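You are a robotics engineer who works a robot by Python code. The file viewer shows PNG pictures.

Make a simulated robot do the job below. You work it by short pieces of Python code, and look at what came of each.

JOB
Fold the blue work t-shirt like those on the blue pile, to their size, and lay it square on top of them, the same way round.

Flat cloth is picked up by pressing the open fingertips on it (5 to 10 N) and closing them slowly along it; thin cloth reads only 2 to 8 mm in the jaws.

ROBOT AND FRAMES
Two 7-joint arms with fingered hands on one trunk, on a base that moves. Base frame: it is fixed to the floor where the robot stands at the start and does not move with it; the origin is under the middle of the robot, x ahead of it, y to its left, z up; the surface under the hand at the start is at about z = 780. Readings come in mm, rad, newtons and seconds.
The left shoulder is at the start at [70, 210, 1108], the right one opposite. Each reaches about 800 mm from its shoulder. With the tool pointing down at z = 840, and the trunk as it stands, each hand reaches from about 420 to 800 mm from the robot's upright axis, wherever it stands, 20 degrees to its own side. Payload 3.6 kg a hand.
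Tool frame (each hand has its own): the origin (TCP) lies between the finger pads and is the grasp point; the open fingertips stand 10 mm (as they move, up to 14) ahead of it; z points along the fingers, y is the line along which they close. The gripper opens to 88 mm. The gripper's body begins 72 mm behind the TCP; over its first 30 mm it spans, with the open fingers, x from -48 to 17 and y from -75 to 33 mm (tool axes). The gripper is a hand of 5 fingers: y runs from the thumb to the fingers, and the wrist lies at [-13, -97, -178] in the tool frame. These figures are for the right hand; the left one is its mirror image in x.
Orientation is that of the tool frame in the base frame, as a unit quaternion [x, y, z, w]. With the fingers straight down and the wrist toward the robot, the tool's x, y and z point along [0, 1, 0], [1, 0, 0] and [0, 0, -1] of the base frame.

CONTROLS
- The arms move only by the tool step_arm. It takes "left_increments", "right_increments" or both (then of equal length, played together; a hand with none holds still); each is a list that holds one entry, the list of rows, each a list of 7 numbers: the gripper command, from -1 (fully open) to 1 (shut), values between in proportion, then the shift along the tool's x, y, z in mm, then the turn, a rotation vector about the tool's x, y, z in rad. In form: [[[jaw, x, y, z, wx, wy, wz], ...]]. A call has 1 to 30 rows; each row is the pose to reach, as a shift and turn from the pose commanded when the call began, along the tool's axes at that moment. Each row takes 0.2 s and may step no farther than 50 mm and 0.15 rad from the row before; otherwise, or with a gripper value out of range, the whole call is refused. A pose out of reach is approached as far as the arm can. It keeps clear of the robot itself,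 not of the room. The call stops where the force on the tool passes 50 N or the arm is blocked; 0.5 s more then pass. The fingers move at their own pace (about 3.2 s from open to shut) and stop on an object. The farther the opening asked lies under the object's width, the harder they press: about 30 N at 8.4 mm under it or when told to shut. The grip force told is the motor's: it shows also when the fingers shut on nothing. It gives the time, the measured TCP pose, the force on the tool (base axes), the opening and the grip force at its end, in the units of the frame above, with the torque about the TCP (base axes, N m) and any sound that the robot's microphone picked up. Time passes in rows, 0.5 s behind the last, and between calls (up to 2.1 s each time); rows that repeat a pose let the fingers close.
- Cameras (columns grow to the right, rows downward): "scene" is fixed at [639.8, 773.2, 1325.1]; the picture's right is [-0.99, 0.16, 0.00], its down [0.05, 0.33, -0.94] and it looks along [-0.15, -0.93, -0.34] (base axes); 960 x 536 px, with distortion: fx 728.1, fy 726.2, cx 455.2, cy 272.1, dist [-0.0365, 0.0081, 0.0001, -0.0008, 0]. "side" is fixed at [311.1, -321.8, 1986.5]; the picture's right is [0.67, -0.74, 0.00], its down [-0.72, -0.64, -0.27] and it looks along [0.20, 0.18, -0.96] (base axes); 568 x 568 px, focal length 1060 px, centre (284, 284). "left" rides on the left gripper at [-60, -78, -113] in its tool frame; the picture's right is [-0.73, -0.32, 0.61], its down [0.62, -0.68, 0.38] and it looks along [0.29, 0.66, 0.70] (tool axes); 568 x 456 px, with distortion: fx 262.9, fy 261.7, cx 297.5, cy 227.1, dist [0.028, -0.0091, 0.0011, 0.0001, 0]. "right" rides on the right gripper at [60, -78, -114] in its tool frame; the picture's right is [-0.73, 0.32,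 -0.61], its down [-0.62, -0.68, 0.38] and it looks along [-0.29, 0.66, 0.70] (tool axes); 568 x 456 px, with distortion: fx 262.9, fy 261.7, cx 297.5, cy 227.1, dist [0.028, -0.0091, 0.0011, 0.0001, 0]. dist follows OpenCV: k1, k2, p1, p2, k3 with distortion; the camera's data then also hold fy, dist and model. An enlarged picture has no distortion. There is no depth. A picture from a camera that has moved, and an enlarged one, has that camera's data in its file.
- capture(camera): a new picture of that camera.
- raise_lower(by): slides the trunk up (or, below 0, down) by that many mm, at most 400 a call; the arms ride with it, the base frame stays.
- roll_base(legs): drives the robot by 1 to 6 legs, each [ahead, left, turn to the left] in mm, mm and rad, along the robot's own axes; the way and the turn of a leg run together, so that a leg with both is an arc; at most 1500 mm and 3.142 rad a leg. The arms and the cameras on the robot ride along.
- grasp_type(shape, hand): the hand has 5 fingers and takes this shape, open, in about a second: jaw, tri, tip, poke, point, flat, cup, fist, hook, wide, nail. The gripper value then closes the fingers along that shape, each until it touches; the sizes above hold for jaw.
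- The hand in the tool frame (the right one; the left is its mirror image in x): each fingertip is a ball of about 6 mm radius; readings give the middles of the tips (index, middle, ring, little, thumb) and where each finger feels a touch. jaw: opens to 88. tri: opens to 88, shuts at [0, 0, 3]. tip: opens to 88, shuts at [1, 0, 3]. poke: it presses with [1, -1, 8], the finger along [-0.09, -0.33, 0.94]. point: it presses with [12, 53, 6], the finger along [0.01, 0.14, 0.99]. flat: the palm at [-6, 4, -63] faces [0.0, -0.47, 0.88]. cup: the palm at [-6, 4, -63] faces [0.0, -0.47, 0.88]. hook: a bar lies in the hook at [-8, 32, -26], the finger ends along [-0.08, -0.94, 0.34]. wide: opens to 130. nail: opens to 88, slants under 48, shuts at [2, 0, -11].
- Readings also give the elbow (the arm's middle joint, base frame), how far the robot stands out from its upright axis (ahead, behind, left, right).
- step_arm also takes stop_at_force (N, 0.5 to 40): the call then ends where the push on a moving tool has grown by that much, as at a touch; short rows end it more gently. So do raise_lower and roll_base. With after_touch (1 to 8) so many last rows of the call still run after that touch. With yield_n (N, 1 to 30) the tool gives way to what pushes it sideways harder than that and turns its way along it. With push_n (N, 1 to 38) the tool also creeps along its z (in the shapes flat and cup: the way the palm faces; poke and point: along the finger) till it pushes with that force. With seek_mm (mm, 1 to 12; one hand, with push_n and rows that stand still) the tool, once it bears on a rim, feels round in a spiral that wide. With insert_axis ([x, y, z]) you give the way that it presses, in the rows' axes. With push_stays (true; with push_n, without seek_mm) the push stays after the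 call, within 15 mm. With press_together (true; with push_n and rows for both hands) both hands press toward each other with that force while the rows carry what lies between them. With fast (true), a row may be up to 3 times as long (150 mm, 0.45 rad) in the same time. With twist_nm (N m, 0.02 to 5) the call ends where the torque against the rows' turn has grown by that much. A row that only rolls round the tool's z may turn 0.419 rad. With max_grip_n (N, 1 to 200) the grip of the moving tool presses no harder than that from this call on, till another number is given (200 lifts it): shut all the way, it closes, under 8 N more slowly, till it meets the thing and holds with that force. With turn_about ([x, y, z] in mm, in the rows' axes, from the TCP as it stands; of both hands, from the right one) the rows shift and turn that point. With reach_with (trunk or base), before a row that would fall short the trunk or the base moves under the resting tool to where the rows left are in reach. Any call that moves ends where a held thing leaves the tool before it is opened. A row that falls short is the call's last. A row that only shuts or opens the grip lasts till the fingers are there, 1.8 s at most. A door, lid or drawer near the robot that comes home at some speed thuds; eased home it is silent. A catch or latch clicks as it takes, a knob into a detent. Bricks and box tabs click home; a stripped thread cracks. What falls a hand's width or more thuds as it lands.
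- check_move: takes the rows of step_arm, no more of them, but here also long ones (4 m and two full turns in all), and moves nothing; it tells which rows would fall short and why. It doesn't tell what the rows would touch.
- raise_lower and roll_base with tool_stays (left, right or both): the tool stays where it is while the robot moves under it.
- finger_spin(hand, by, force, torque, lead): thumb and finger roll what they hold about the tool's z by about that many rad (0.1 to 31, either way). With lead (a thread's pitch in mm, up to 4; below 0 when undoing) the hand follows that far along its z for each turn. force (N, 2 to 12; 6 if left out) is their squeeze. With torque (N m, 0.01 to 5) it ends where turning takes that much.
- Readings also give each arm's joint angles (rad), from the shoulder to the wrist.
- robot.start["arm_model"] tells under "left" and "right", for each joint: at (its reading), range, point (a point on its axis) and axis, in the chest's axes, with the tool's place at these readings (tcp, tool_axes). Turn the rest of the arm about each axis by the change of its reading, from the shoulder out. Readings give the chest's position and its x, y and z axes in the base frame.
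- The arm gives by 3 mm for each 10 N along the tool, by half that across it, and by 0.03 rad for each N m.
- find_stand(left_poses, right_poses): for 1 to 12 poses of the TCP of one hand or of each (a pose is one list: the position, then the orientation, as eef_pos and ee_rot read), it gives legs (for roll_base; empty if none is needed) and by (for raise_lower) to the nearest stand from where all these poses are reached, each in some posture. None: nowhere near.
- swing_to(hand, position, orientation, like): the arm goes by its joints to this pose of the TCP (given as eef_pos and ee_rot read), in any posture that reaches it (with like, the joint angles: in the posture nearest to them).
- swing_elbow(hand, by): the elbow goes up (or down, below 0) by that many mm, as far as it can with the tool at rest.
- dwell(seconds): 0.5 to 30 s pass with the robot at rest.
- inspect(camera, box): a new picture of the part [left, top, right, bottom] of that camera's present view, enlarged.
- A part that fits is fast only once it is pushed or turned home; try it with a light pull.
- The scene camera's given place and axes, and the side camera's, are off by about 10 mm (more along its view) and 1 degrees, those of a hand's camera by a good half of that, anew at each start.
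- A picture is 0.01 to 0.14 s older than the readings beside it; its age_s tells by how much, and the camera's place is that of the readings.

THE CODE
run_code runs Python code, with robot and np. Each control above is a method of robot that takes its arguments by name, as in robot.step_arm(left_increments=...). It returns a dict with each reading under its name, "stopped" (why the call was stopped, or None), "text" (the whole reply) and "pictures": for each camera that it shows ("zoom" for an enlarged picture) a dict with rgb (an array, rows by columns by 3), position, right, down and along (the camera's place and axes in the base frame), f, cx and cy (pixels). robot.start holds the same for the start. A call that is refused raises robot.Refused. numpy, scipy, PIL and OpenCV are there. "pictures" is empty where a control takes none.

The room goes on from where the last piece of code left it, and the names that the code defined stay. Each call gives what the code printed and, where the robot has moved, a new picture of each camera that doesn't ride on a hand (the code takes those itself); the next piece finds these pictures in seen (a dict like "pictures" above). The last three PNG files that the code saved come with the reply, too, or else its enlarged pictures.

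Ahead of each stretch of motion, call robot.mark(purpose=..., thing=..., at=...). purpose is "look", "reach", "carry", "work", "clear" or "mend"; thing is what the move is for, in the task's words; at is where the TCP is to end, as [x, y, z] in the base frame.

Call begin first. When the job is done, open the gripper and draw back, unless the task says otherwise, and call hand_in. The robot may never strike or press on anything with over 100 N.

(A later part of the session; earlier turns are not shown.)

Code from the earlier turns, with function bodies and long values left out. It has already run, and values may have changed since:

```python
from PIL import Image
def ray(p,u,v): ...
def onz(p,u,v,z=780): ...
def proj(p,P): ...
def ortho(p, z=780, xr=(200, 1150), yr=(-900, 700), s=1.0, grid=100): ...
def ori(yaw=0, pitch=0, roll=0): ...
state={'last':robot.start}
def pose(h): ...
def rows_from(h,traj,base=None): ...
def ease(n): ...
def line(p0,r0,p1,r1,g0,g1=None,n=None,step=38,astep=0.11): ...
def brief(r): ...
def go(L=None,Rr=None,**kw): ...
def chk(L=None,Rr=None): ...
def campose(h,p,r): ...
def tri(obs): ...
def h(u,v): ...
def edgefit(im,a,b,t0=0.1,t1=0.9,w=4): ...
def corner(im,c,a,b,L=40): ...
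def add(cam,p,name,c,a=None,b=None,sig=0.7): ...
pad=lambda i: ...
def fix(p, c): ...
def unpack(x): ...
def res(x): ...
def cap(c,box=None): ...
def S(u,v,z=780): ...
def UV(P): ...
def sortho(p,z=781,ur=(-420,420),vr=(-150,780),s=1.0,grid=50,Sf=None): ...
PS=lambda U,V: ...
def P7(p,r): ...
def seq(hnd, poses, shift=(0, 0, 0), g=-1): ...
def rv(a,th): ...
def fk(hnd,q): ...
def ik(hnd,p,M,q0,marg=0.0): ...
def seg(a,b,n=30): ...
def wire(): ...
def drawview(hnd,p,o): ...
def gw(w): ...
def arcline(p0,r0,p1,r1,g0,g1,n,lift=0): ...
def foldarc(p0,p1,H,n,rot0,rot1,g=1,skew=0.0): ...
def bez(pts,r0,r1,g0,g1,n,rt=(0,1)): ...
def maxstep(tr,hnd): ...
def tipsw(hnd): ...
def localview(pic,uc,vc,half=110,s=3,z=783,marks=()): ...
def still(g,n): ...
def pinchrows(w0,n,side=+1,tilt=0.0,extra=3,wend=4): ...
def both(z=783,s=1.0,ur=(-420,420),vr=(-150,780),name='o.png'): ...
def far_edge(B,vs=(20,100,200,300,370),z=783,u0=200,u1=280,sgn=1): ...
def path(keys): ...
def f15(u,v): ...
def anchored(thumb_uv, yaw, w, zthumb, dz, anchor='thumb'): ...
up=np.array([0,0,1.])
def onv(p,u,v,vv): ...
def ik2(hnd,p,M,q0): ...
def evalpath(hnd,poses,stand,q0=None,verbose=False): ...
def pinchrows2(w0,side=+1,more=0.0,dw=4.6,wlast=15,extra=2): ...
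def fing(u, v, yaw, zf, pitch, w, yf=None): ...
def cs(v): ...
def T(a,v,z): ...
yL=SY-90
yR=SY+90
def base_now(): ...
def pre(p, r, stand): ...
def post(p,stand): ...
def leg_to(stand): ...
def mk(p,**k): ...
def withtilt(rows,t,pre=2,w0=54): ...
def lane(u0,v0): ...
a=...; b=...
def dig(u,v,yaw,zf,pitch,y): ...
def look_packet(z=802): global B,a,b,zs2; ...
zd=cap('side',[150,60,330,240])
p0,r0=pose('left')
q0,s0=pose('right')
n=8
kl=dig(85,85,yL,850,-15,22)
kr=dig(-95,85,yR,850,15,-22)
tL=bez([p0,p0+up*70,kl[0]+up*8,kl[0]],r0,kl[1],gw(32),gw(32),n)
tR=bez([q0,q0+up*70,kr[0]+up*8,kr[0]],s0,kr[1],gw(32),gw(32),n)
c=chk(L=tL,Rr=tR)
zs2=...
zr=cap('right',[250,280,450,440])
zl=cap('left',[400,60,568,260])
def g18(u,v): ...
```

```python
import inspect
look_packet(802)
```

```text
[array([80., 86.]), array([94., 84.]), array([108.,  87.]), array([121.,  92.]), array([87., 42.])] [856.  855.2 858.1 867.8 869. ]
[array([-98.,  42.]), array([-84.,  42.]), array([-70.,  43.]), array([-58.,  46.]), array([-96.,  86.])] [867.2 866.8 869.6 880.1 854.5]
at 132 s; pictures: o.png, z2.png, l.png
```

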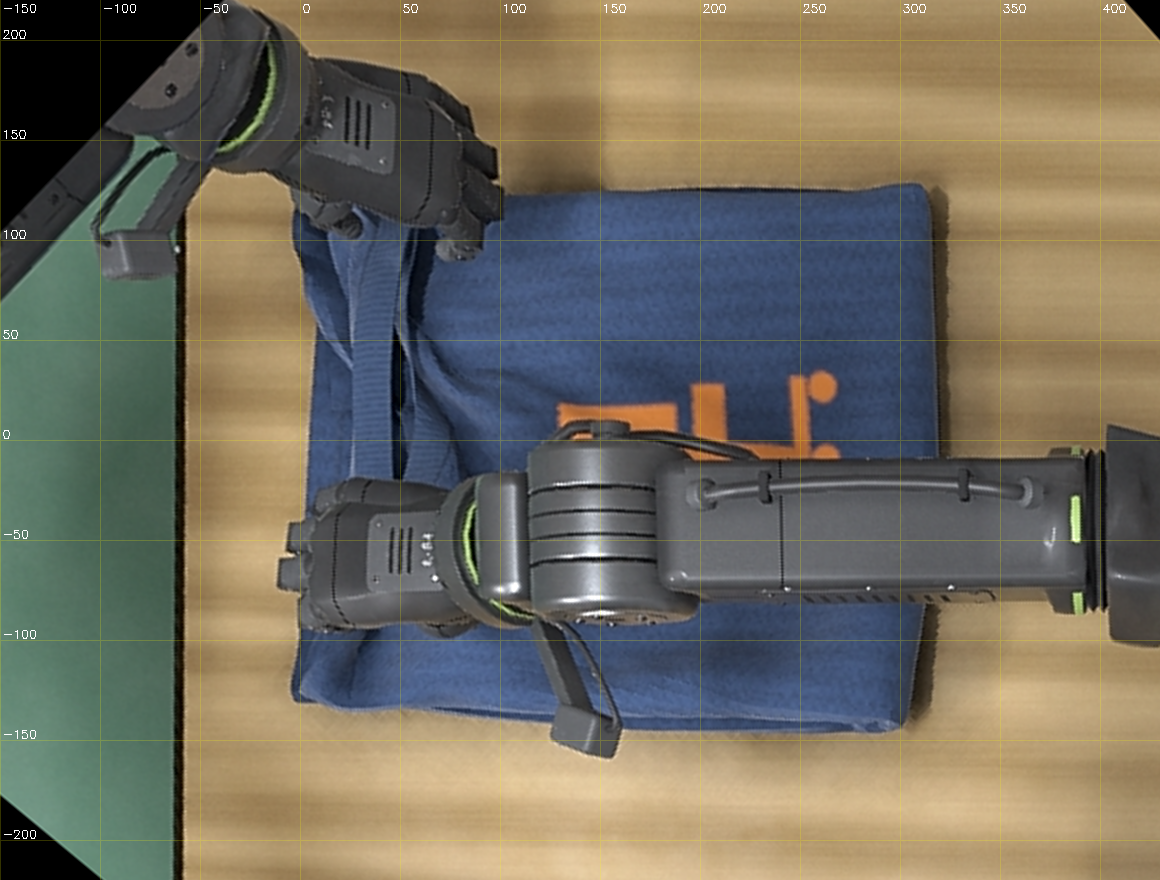

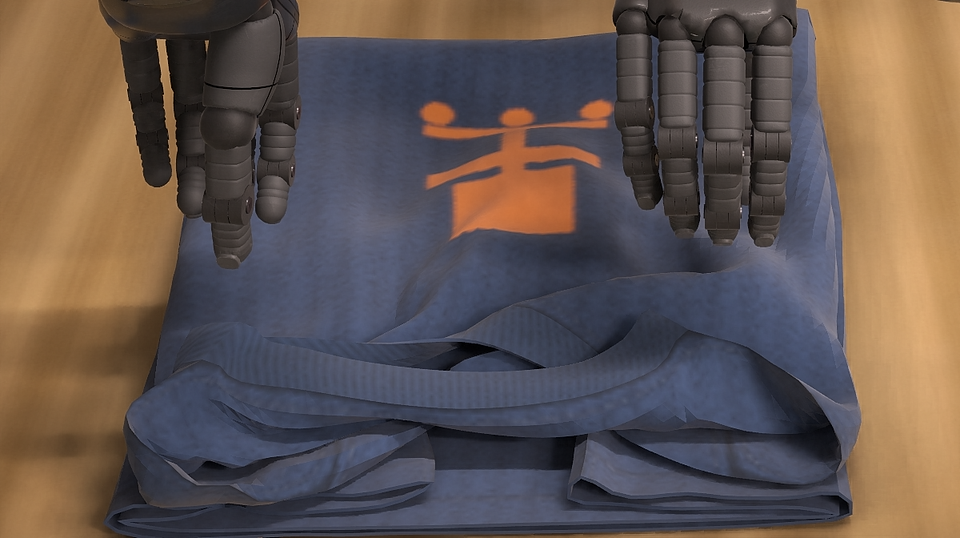

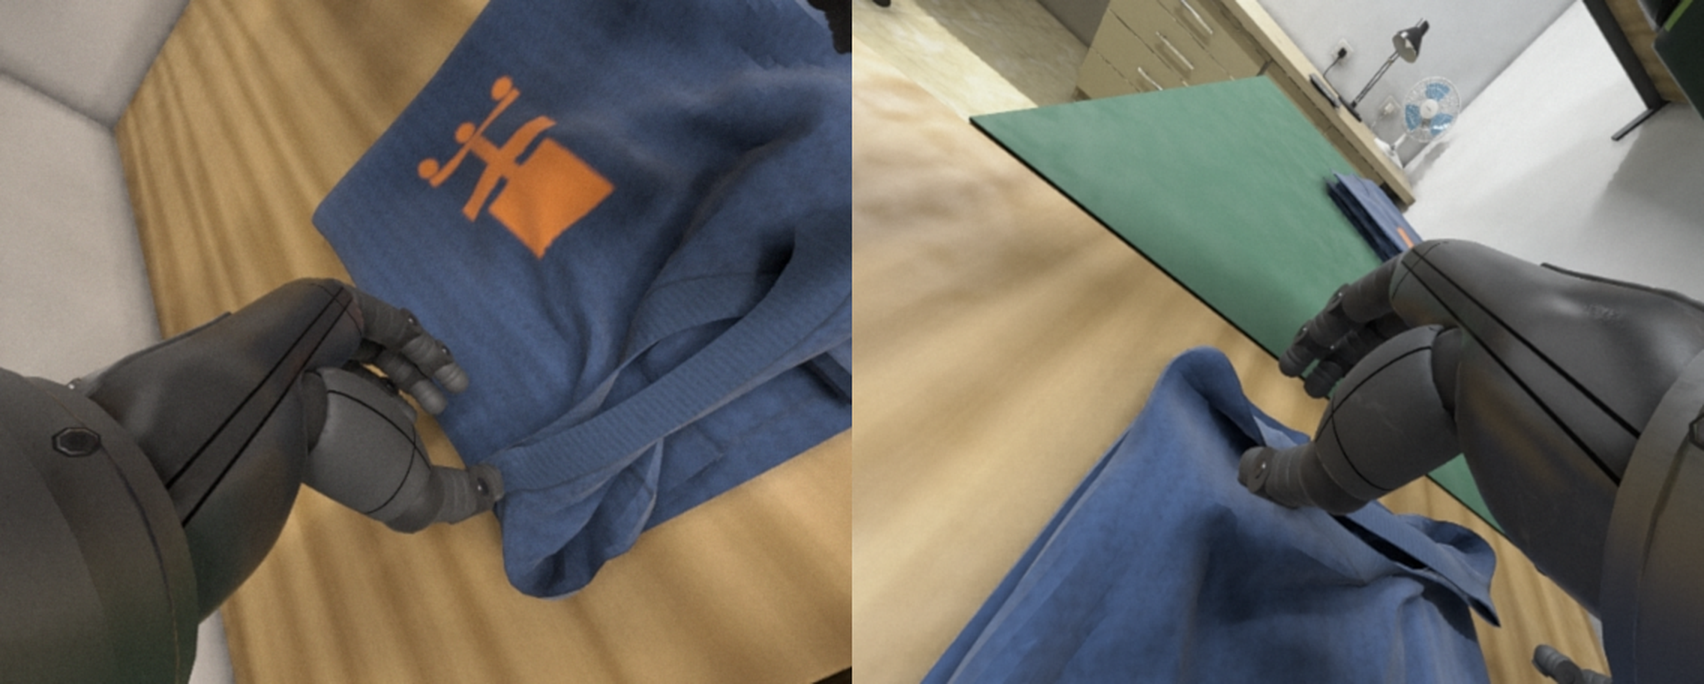

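```python
w=64; h=6+w/2
pL,oL=pose('left'); pR,oR=pose('right')
def LF(u,v,z,pit=-20): return dig(u,v,yL,z,pit,h)
def RT(u,v,z,pit=20): return dig(u,v,yR,z,pit,-h)
L1=path([(pL,oL,gw(32),0),(*LF(97,84,832,-18),gw(w),3),(*LF(97,82,806),gw(w),2),(*LF(96,76,797),gw(w),1),(*LF(90,45,797),gw(w),3)])
R1=path([(pR,oR,gw(32),0),(*RT(-66,84,838,18),gw(w),3),(*RT(-61,82,808),gw(w),2),(*RT(-61,76,798),gw(w),1),(*RT(-67,45,797),gw(w),3)])
L2=path([(*LF(90,45,797),gw(w),0),(*LF(82,10,795),gw(w),3),(*LF(76,-12,788),gw(w),2),(*LF(70,-34,783.5),gw(w),2)])
R2=path([(*RT(-67,45,797),gw(w),0),(*RT(-75,5,795),gw(w),3),(*RT(-80,-17,788),gw(w),2),(*RT(-85,-39,783.5),gw(w),2)])
c=chk(L=L1+L2,Rr=R1+R2)
b0,hd0=base_now(); st=(b0[0],b0[1],np.degrees(hd0),state['last']['chest position'][2])
print(evalpath('left',[(p,r) for p,r,g in L1+L2],st)); print(evalpath('right',[(p,r) for p,r,g in R1+R2],st))
```

```text
every row is in reach
left fingertips at the last pose, as now bent (base frame): [[700.0, 160.0, 794.0], [714.0, 161.0, 794.0], [727.0, 157.0, 797.0], [740.0, 150.0, 806.0], [709.0, 202.0, 811.0]]
right fingertips at the last pose, as now bent (base frame): [[550.0, 218.0, 810.0], [564.0, 216.0, 810.0], [578.0, 215.0, 813.0], [590.0, 211.0, 823.0], [550.0, 175.0, 795.0]]
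0.26j6 0.26j6 0.25j6 0.26j6 0.27j6 0.28j6 0.28j6 0.27j6 0.27j6 0.27j6 0.27j6 0.27j6 0.27j6 0.27j6 0.26j6 0.26j6
0.68j2 0.66j2 0.65j2 0.64j2 0.64j2 0.62j2 0.58j2 0.55j2 0.52j2 0.48j2 0.44j2 0.40j2 0.37j2 0.33j2 0.29j2 0.25j2
at 132 s; pictures: scene, side
```

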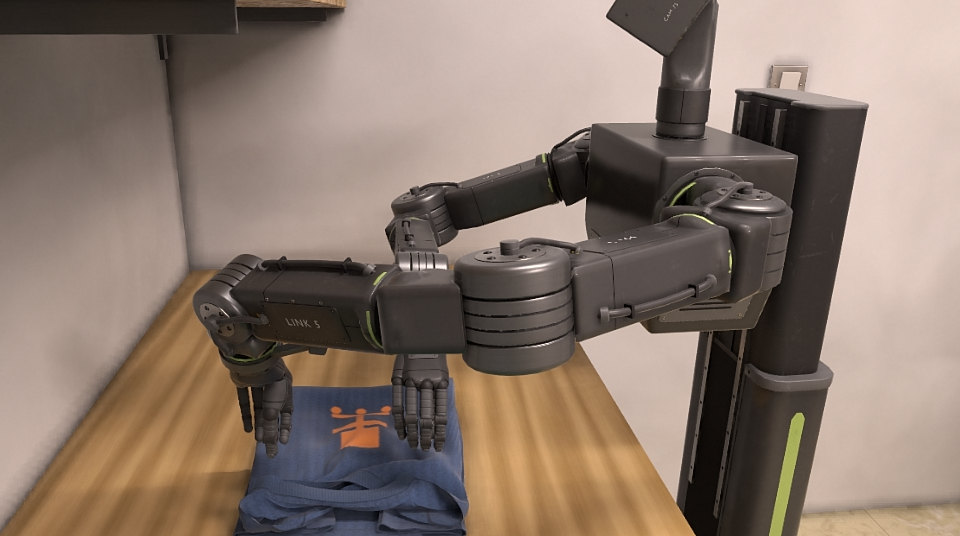

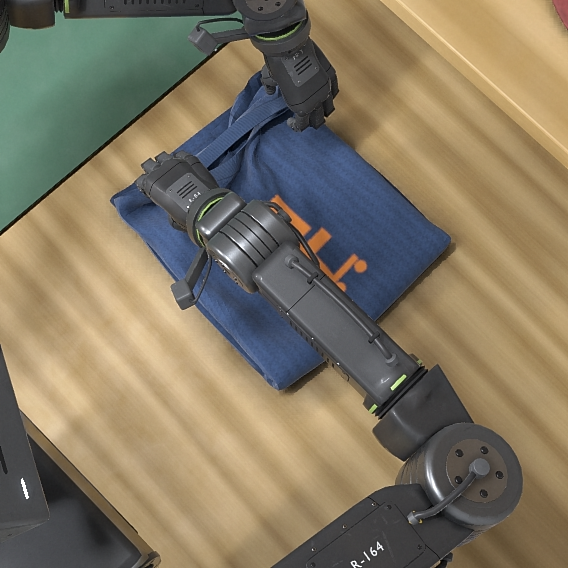

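```python
L1=path([(pL,oL,gw(w),0),(*LF(97,85,834,-18),gw(w),3),(*LF(97,83,806),gw(w),3),(*LF(96,76,797),gw(w),1),(*LF(90,45,797),gw(w),3)])
R1=path([(pR,oR,gw(w),0),(*RT(-66,85,840,18),gw(w),3),(*RT(-61,83,808),gw(w),3),(*RT(-61,76,798),gw(w),1),(*RT(-67,45,797),gw(w),3)])
robot.mark(purpose='work',thing='blue work t-shirt: turn its collar out flat',at=[float(x) for x in L2[-1][0]])
r=go(L=L1,Rr=R1)
look_packet(802)
```

```text
left [721.4  99.  818.2] [ 0.983 -0.054  0.009 -0.173] F [0.5, -1.0, 0.0] w 63.8 g 0.2 elb [485.0, 266.0, 1087.0]
right [564.9 110.2 819. ] [0.052 0.984 0.172 0.01 ] F [0.1, -0.8, -0.2] w 66.0 g 0.0 elb [478.0, -322.0, 984.0]
t 134.2 stopped None base [131.6, -86.2, -0.04] chest [140.1, -87.0, 1110.9]
[array([85., 45.]), array([99., 44.]), array([114.,  47.]), array([126.,  53.]), array([ 93., -27.])] [802.  802.5 805.5 816.3 829.2]
[array([-69., -26.]), array([-54., -26.]), array([-41., -25.]), array([-28., -19.]), array([-67.,  46.])] [827.7 828.6 831.6 841.4 803. ]
at 134 s; pictures: scene, side, o.png, z2.png, l.png
```

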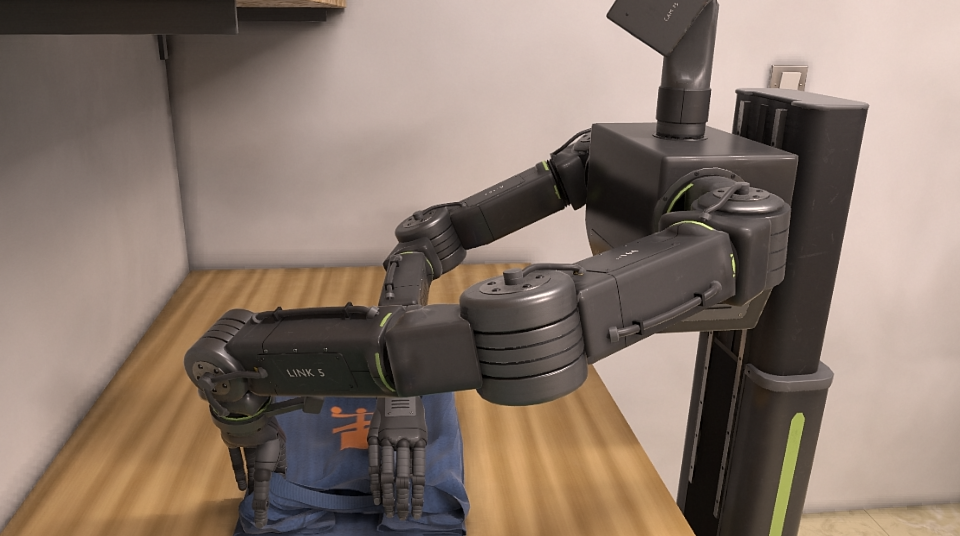

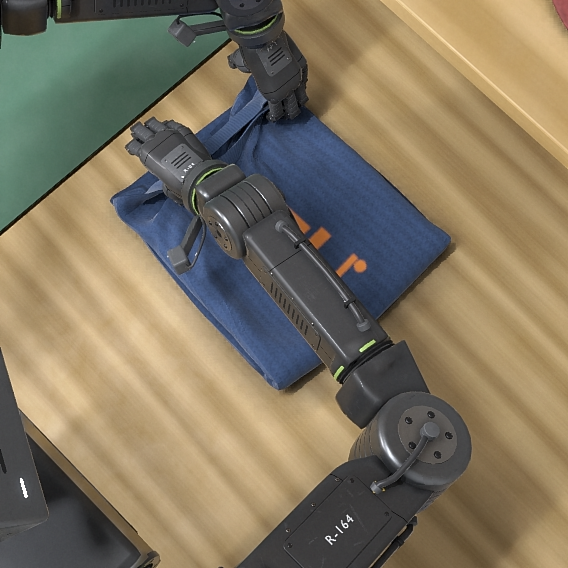

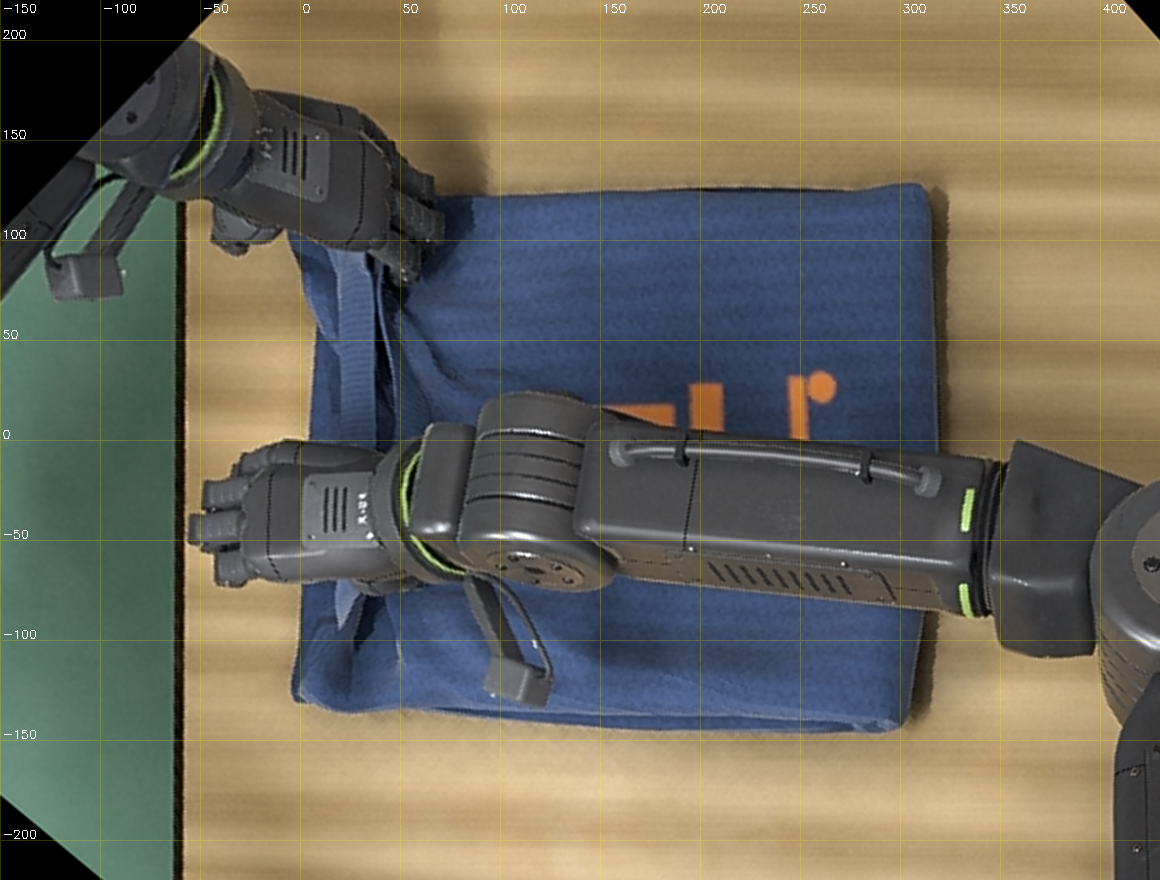

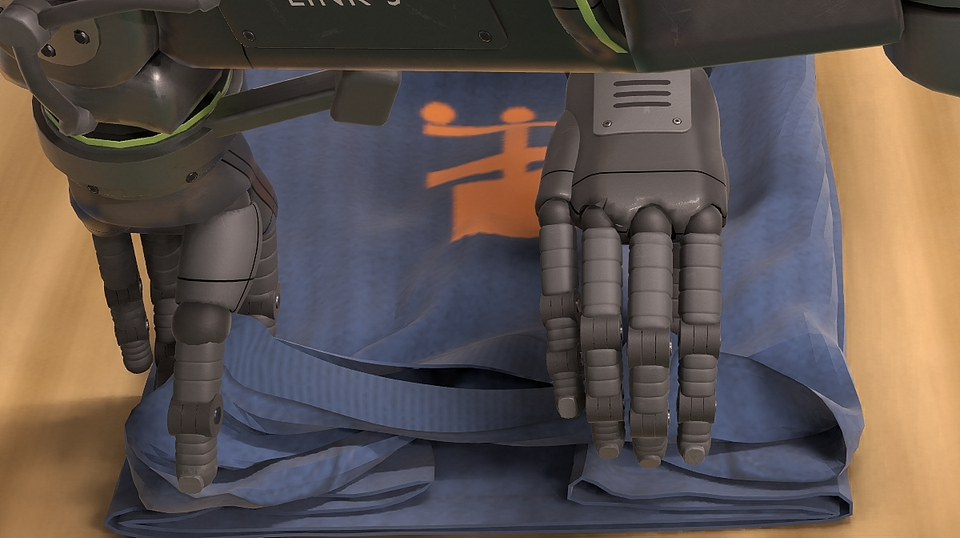

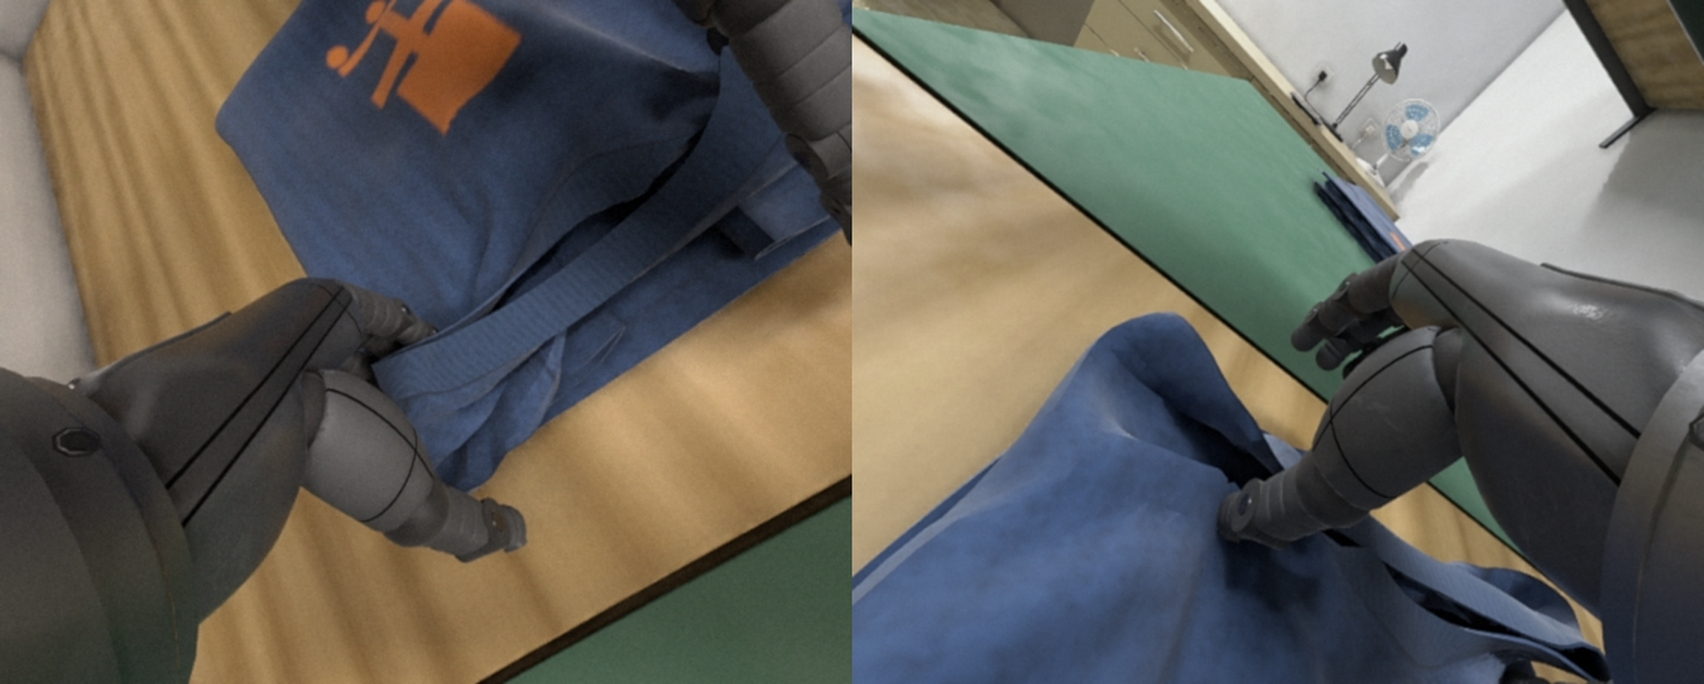

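```python
L2=path([(*LF(90,45,797),gw(w),0),(*LF(82,12,797),gw(w),3),(*LF(77,-8,793),gw(w),2)])
R2=path([(*RT(-67,45,797),gw(w),0),(*RT(-75,8,797),gw(w),3),(*RT(-80,-13,793),gw(w),2)])
r=go(L=L2,Rr=R2)
look_packet(802)
```

```text
left [712.4 153.1 815.4] [ 0.983 -0.054  0.01  -0.172] F [0.9, -0.6, -0.1] w 64.0 g 0.1 elb [466.0, 297.0, 1088.0]
right [555.8 168.4 814.6] [0.052 0.984 0.172 0.01 ] F [-0.4, -0.5, -0.2] w 66.0 g 0.0 elb [474.0, -267.0, 979.0]
t 135.7 stopped None base [131.6, -86.2, -0.04] chest [139.9, -86.2, 1110.1]
[array([72., -8.]), array([86., -9.]), array([101.,  -6.]), array([113.,  -1.]), array([ 81., -80.])] [799.2 799.7 802.8 813.7 826.3]
[array([-82., -83.]), array([-67., -84.]), array([-54., -82.]), array([-41., -76.]), array([-80., -12.])] [823.3 824.2 827.2 837.  798.6]
at 136 s; pictures: scene, side, o.png, z2.png, l.png
```

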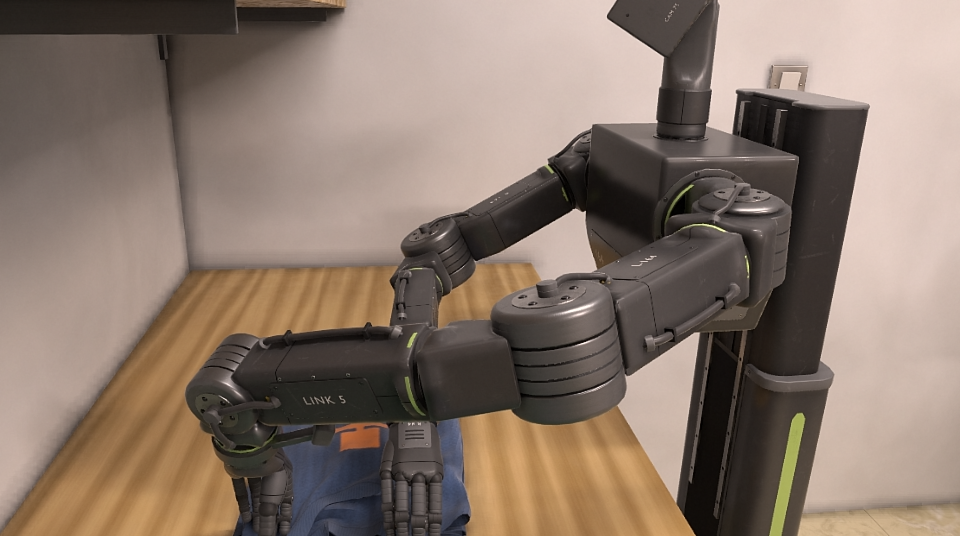

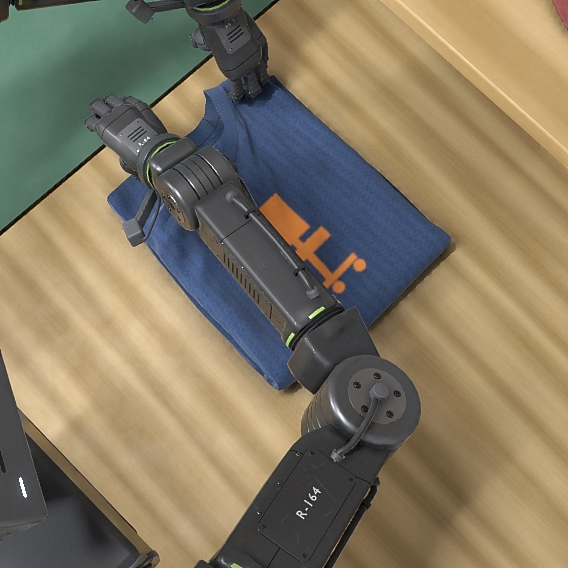

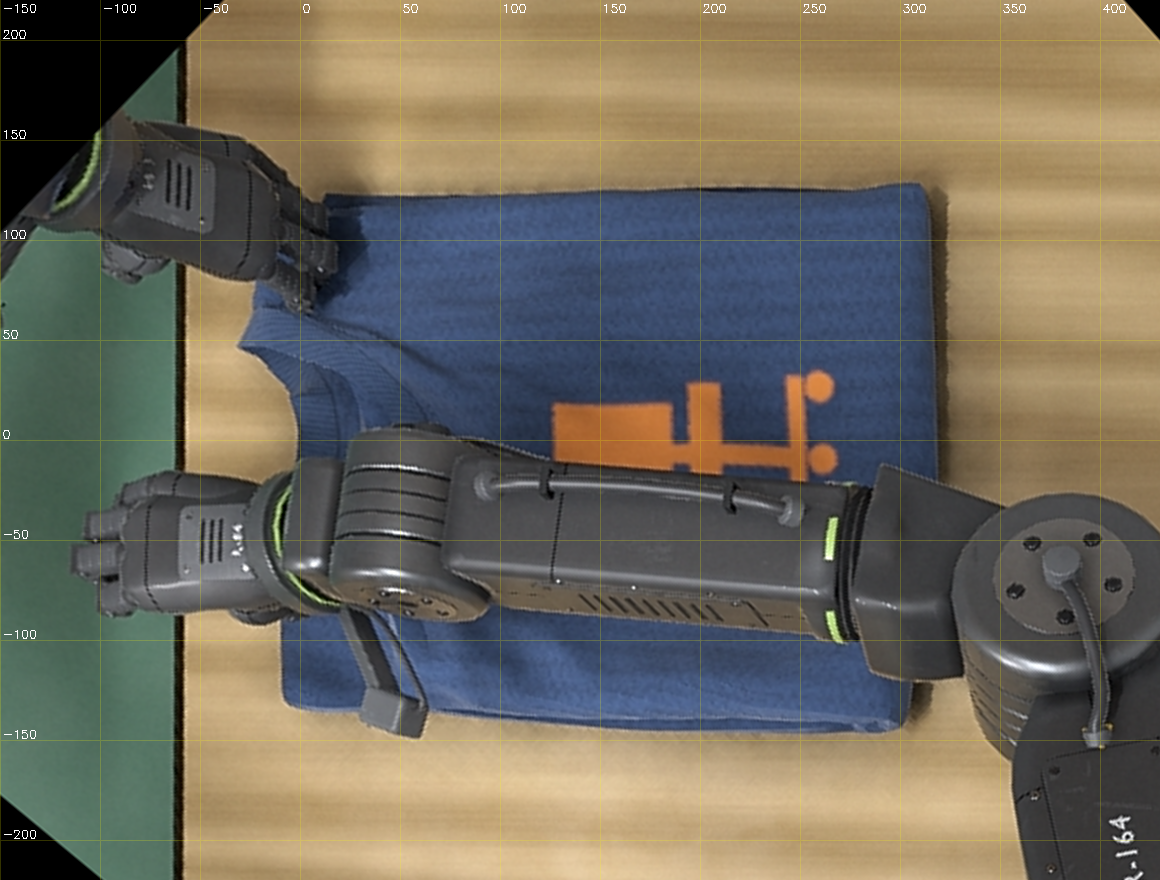

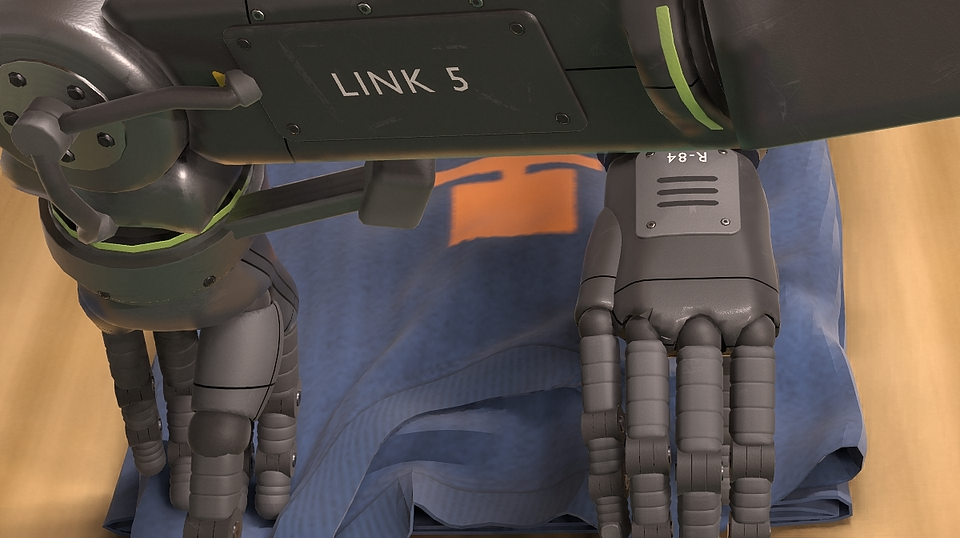

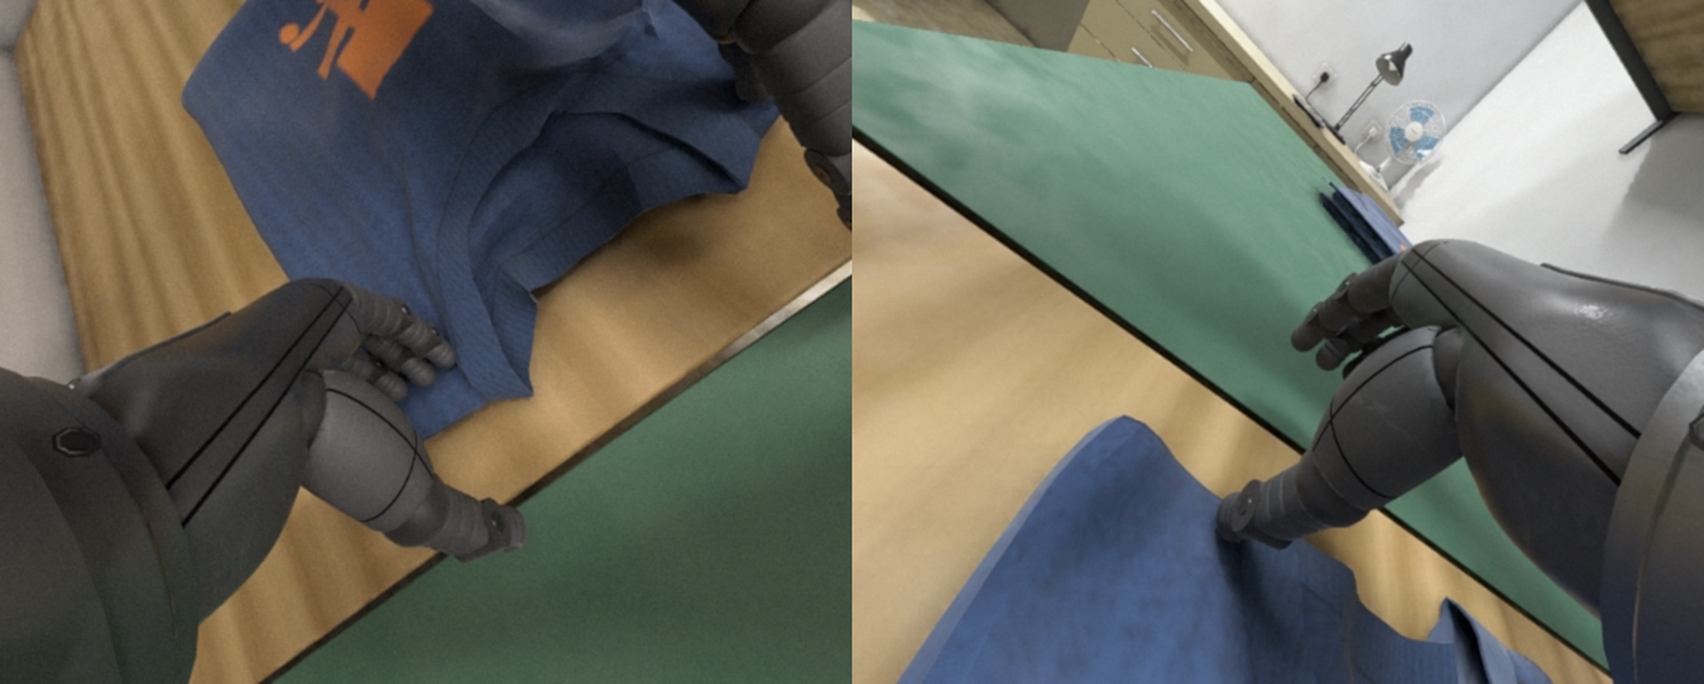

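```python
Image.fromarray(np.hstack([sortho(a,z=792,ur=(-190,170),vr=(-90,200),s=2.4,grid=20),sortho(b,z=800,ur=(-190,170),vr=(-90,200),s=2.4,grid=20)])).save('o.png')
zl=cap('left',[270,0,568,300]); Image.fromarray(zl['rgb']).save('l.png')
zr=cap('right',[0,230,480,456]); Image.fromarray(zr['rgb']).save('r.png')
# near neck point: left cam (745,192)/1.5 ; right cam (1355-852,572)/1.5
X,e=tri([(a,745/1.5,192/1.5),(b,(1355-852)/1.5,572/1.5)]); print(UV(X),X[2],e)
X,e=tri([(a,531/1.5,397/1.5),(b,(1447-852)/1.5,598/1.5)]); print(UV(X),X[2],e)
```

```text
[-41.62801035 -26.87429242] 805.0096886560153 [array([-35.8,  -1.5]), array([-11.3, -32.6])]
[ 53.58310183 -44.81193089] 785.3979343572405 [array([-0.4, -0.1]), array([-0.3, -0.4])]
at 136 s; pictures: o.png, l.png, r.png
```

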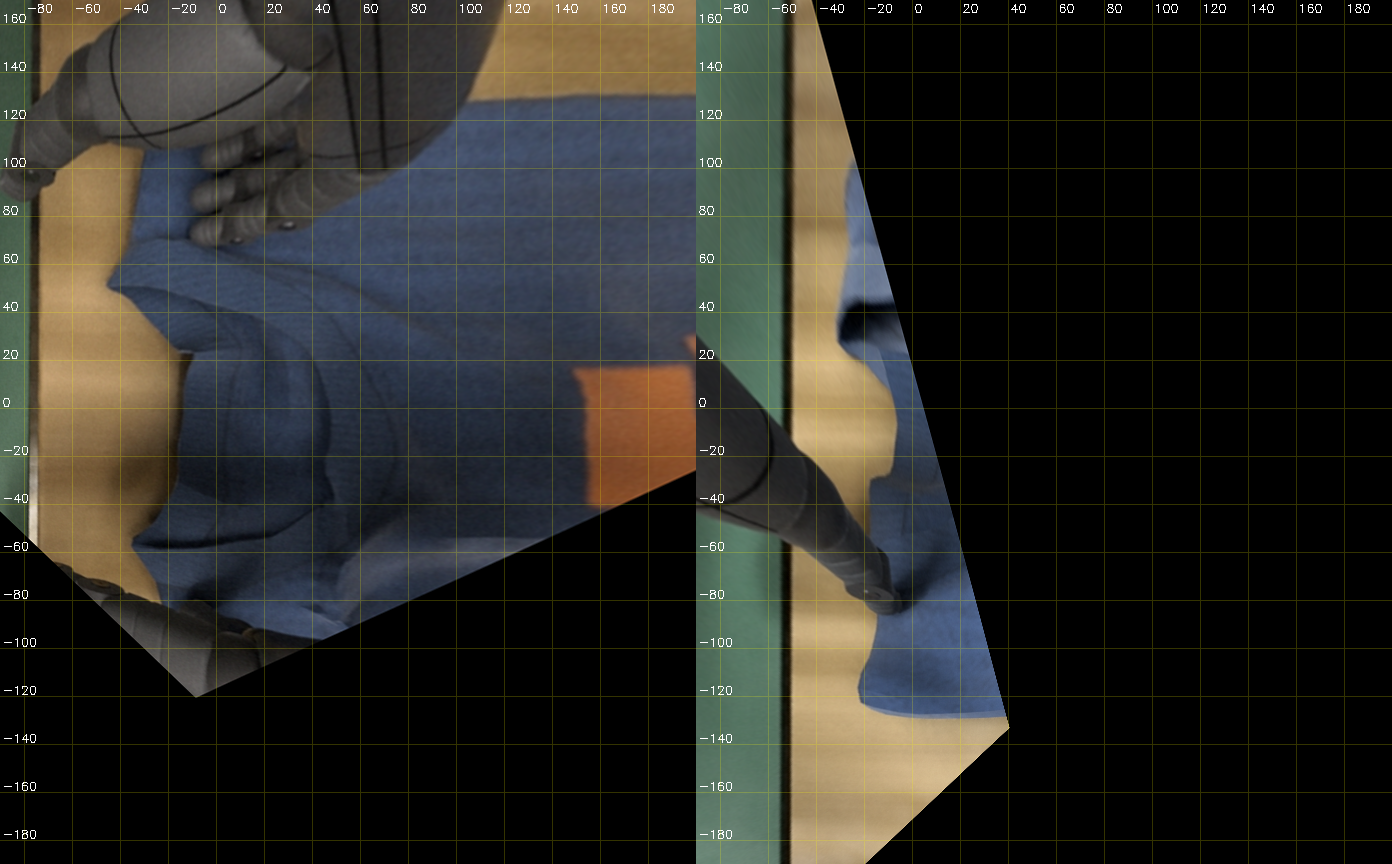

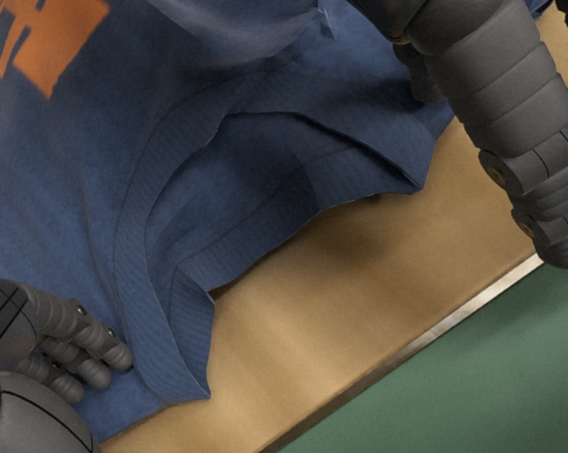

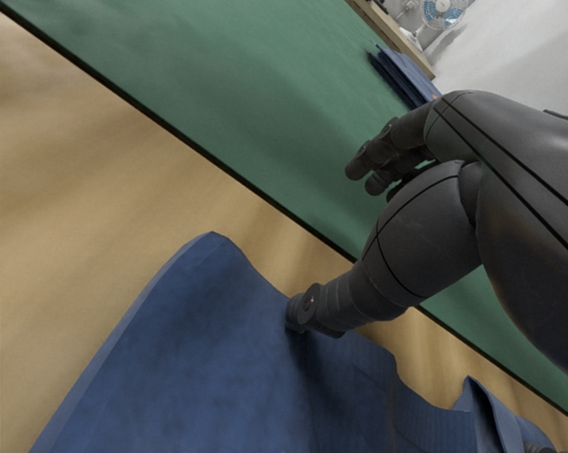

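```python
L3=path([(*LF(77,-8,793),gw(w),0),(*LF(77,-12,784.5),gw(w),2),(*LF(78,-13,782.5),gw(w),1),(*LF(89,-14,782.5),gw(w),3)])
R3=path([(*RT(-80,-13,793),gw(w),0),(*RT(-80,-15,786),gw(w),2),(*RT(-81,-16,784),gw(w),1),(*RT(-101,-22,784),gw(w),3)])
r=go(L=L3,Rr=R3)
look_packet(798)
```

```text
left [723.2 157.7 805.3] [ 0.984 -0.055  0.008 -0.17 ] F [-2.3, -1.0, 5.1] w 63.8 g 0.1 elb [472.0, 286.0, 1080.0]
right [535.6 179.6 806.2] [0.055 0.983 0.175 0.01 ] F [-0.1, -0.6, -0.8] w 62.7 g 0.1 elb [468.0, -259.0, 968.0]
t 137.6 stopped None base [131.6, -86.2, -0.038] chest [138.8, -86.7, 1110.0]
[array([ 83., -15.]), array([ 97., -14.]), array([110., -11.]), array([123.,  -6.]), array([ 91., -86.])] [789.7 789.4 791.7 803.6 816. ]
[array([-103.,  -93.]), array([-88., -93.]), array([-75., -92.]), array([-62., -86.]), array([-101.,  -21.])] [815.1 816.  818.9 828.8 790.3]
at 138 s; pictures: scene, side, o.png, z2.png, l.png
```

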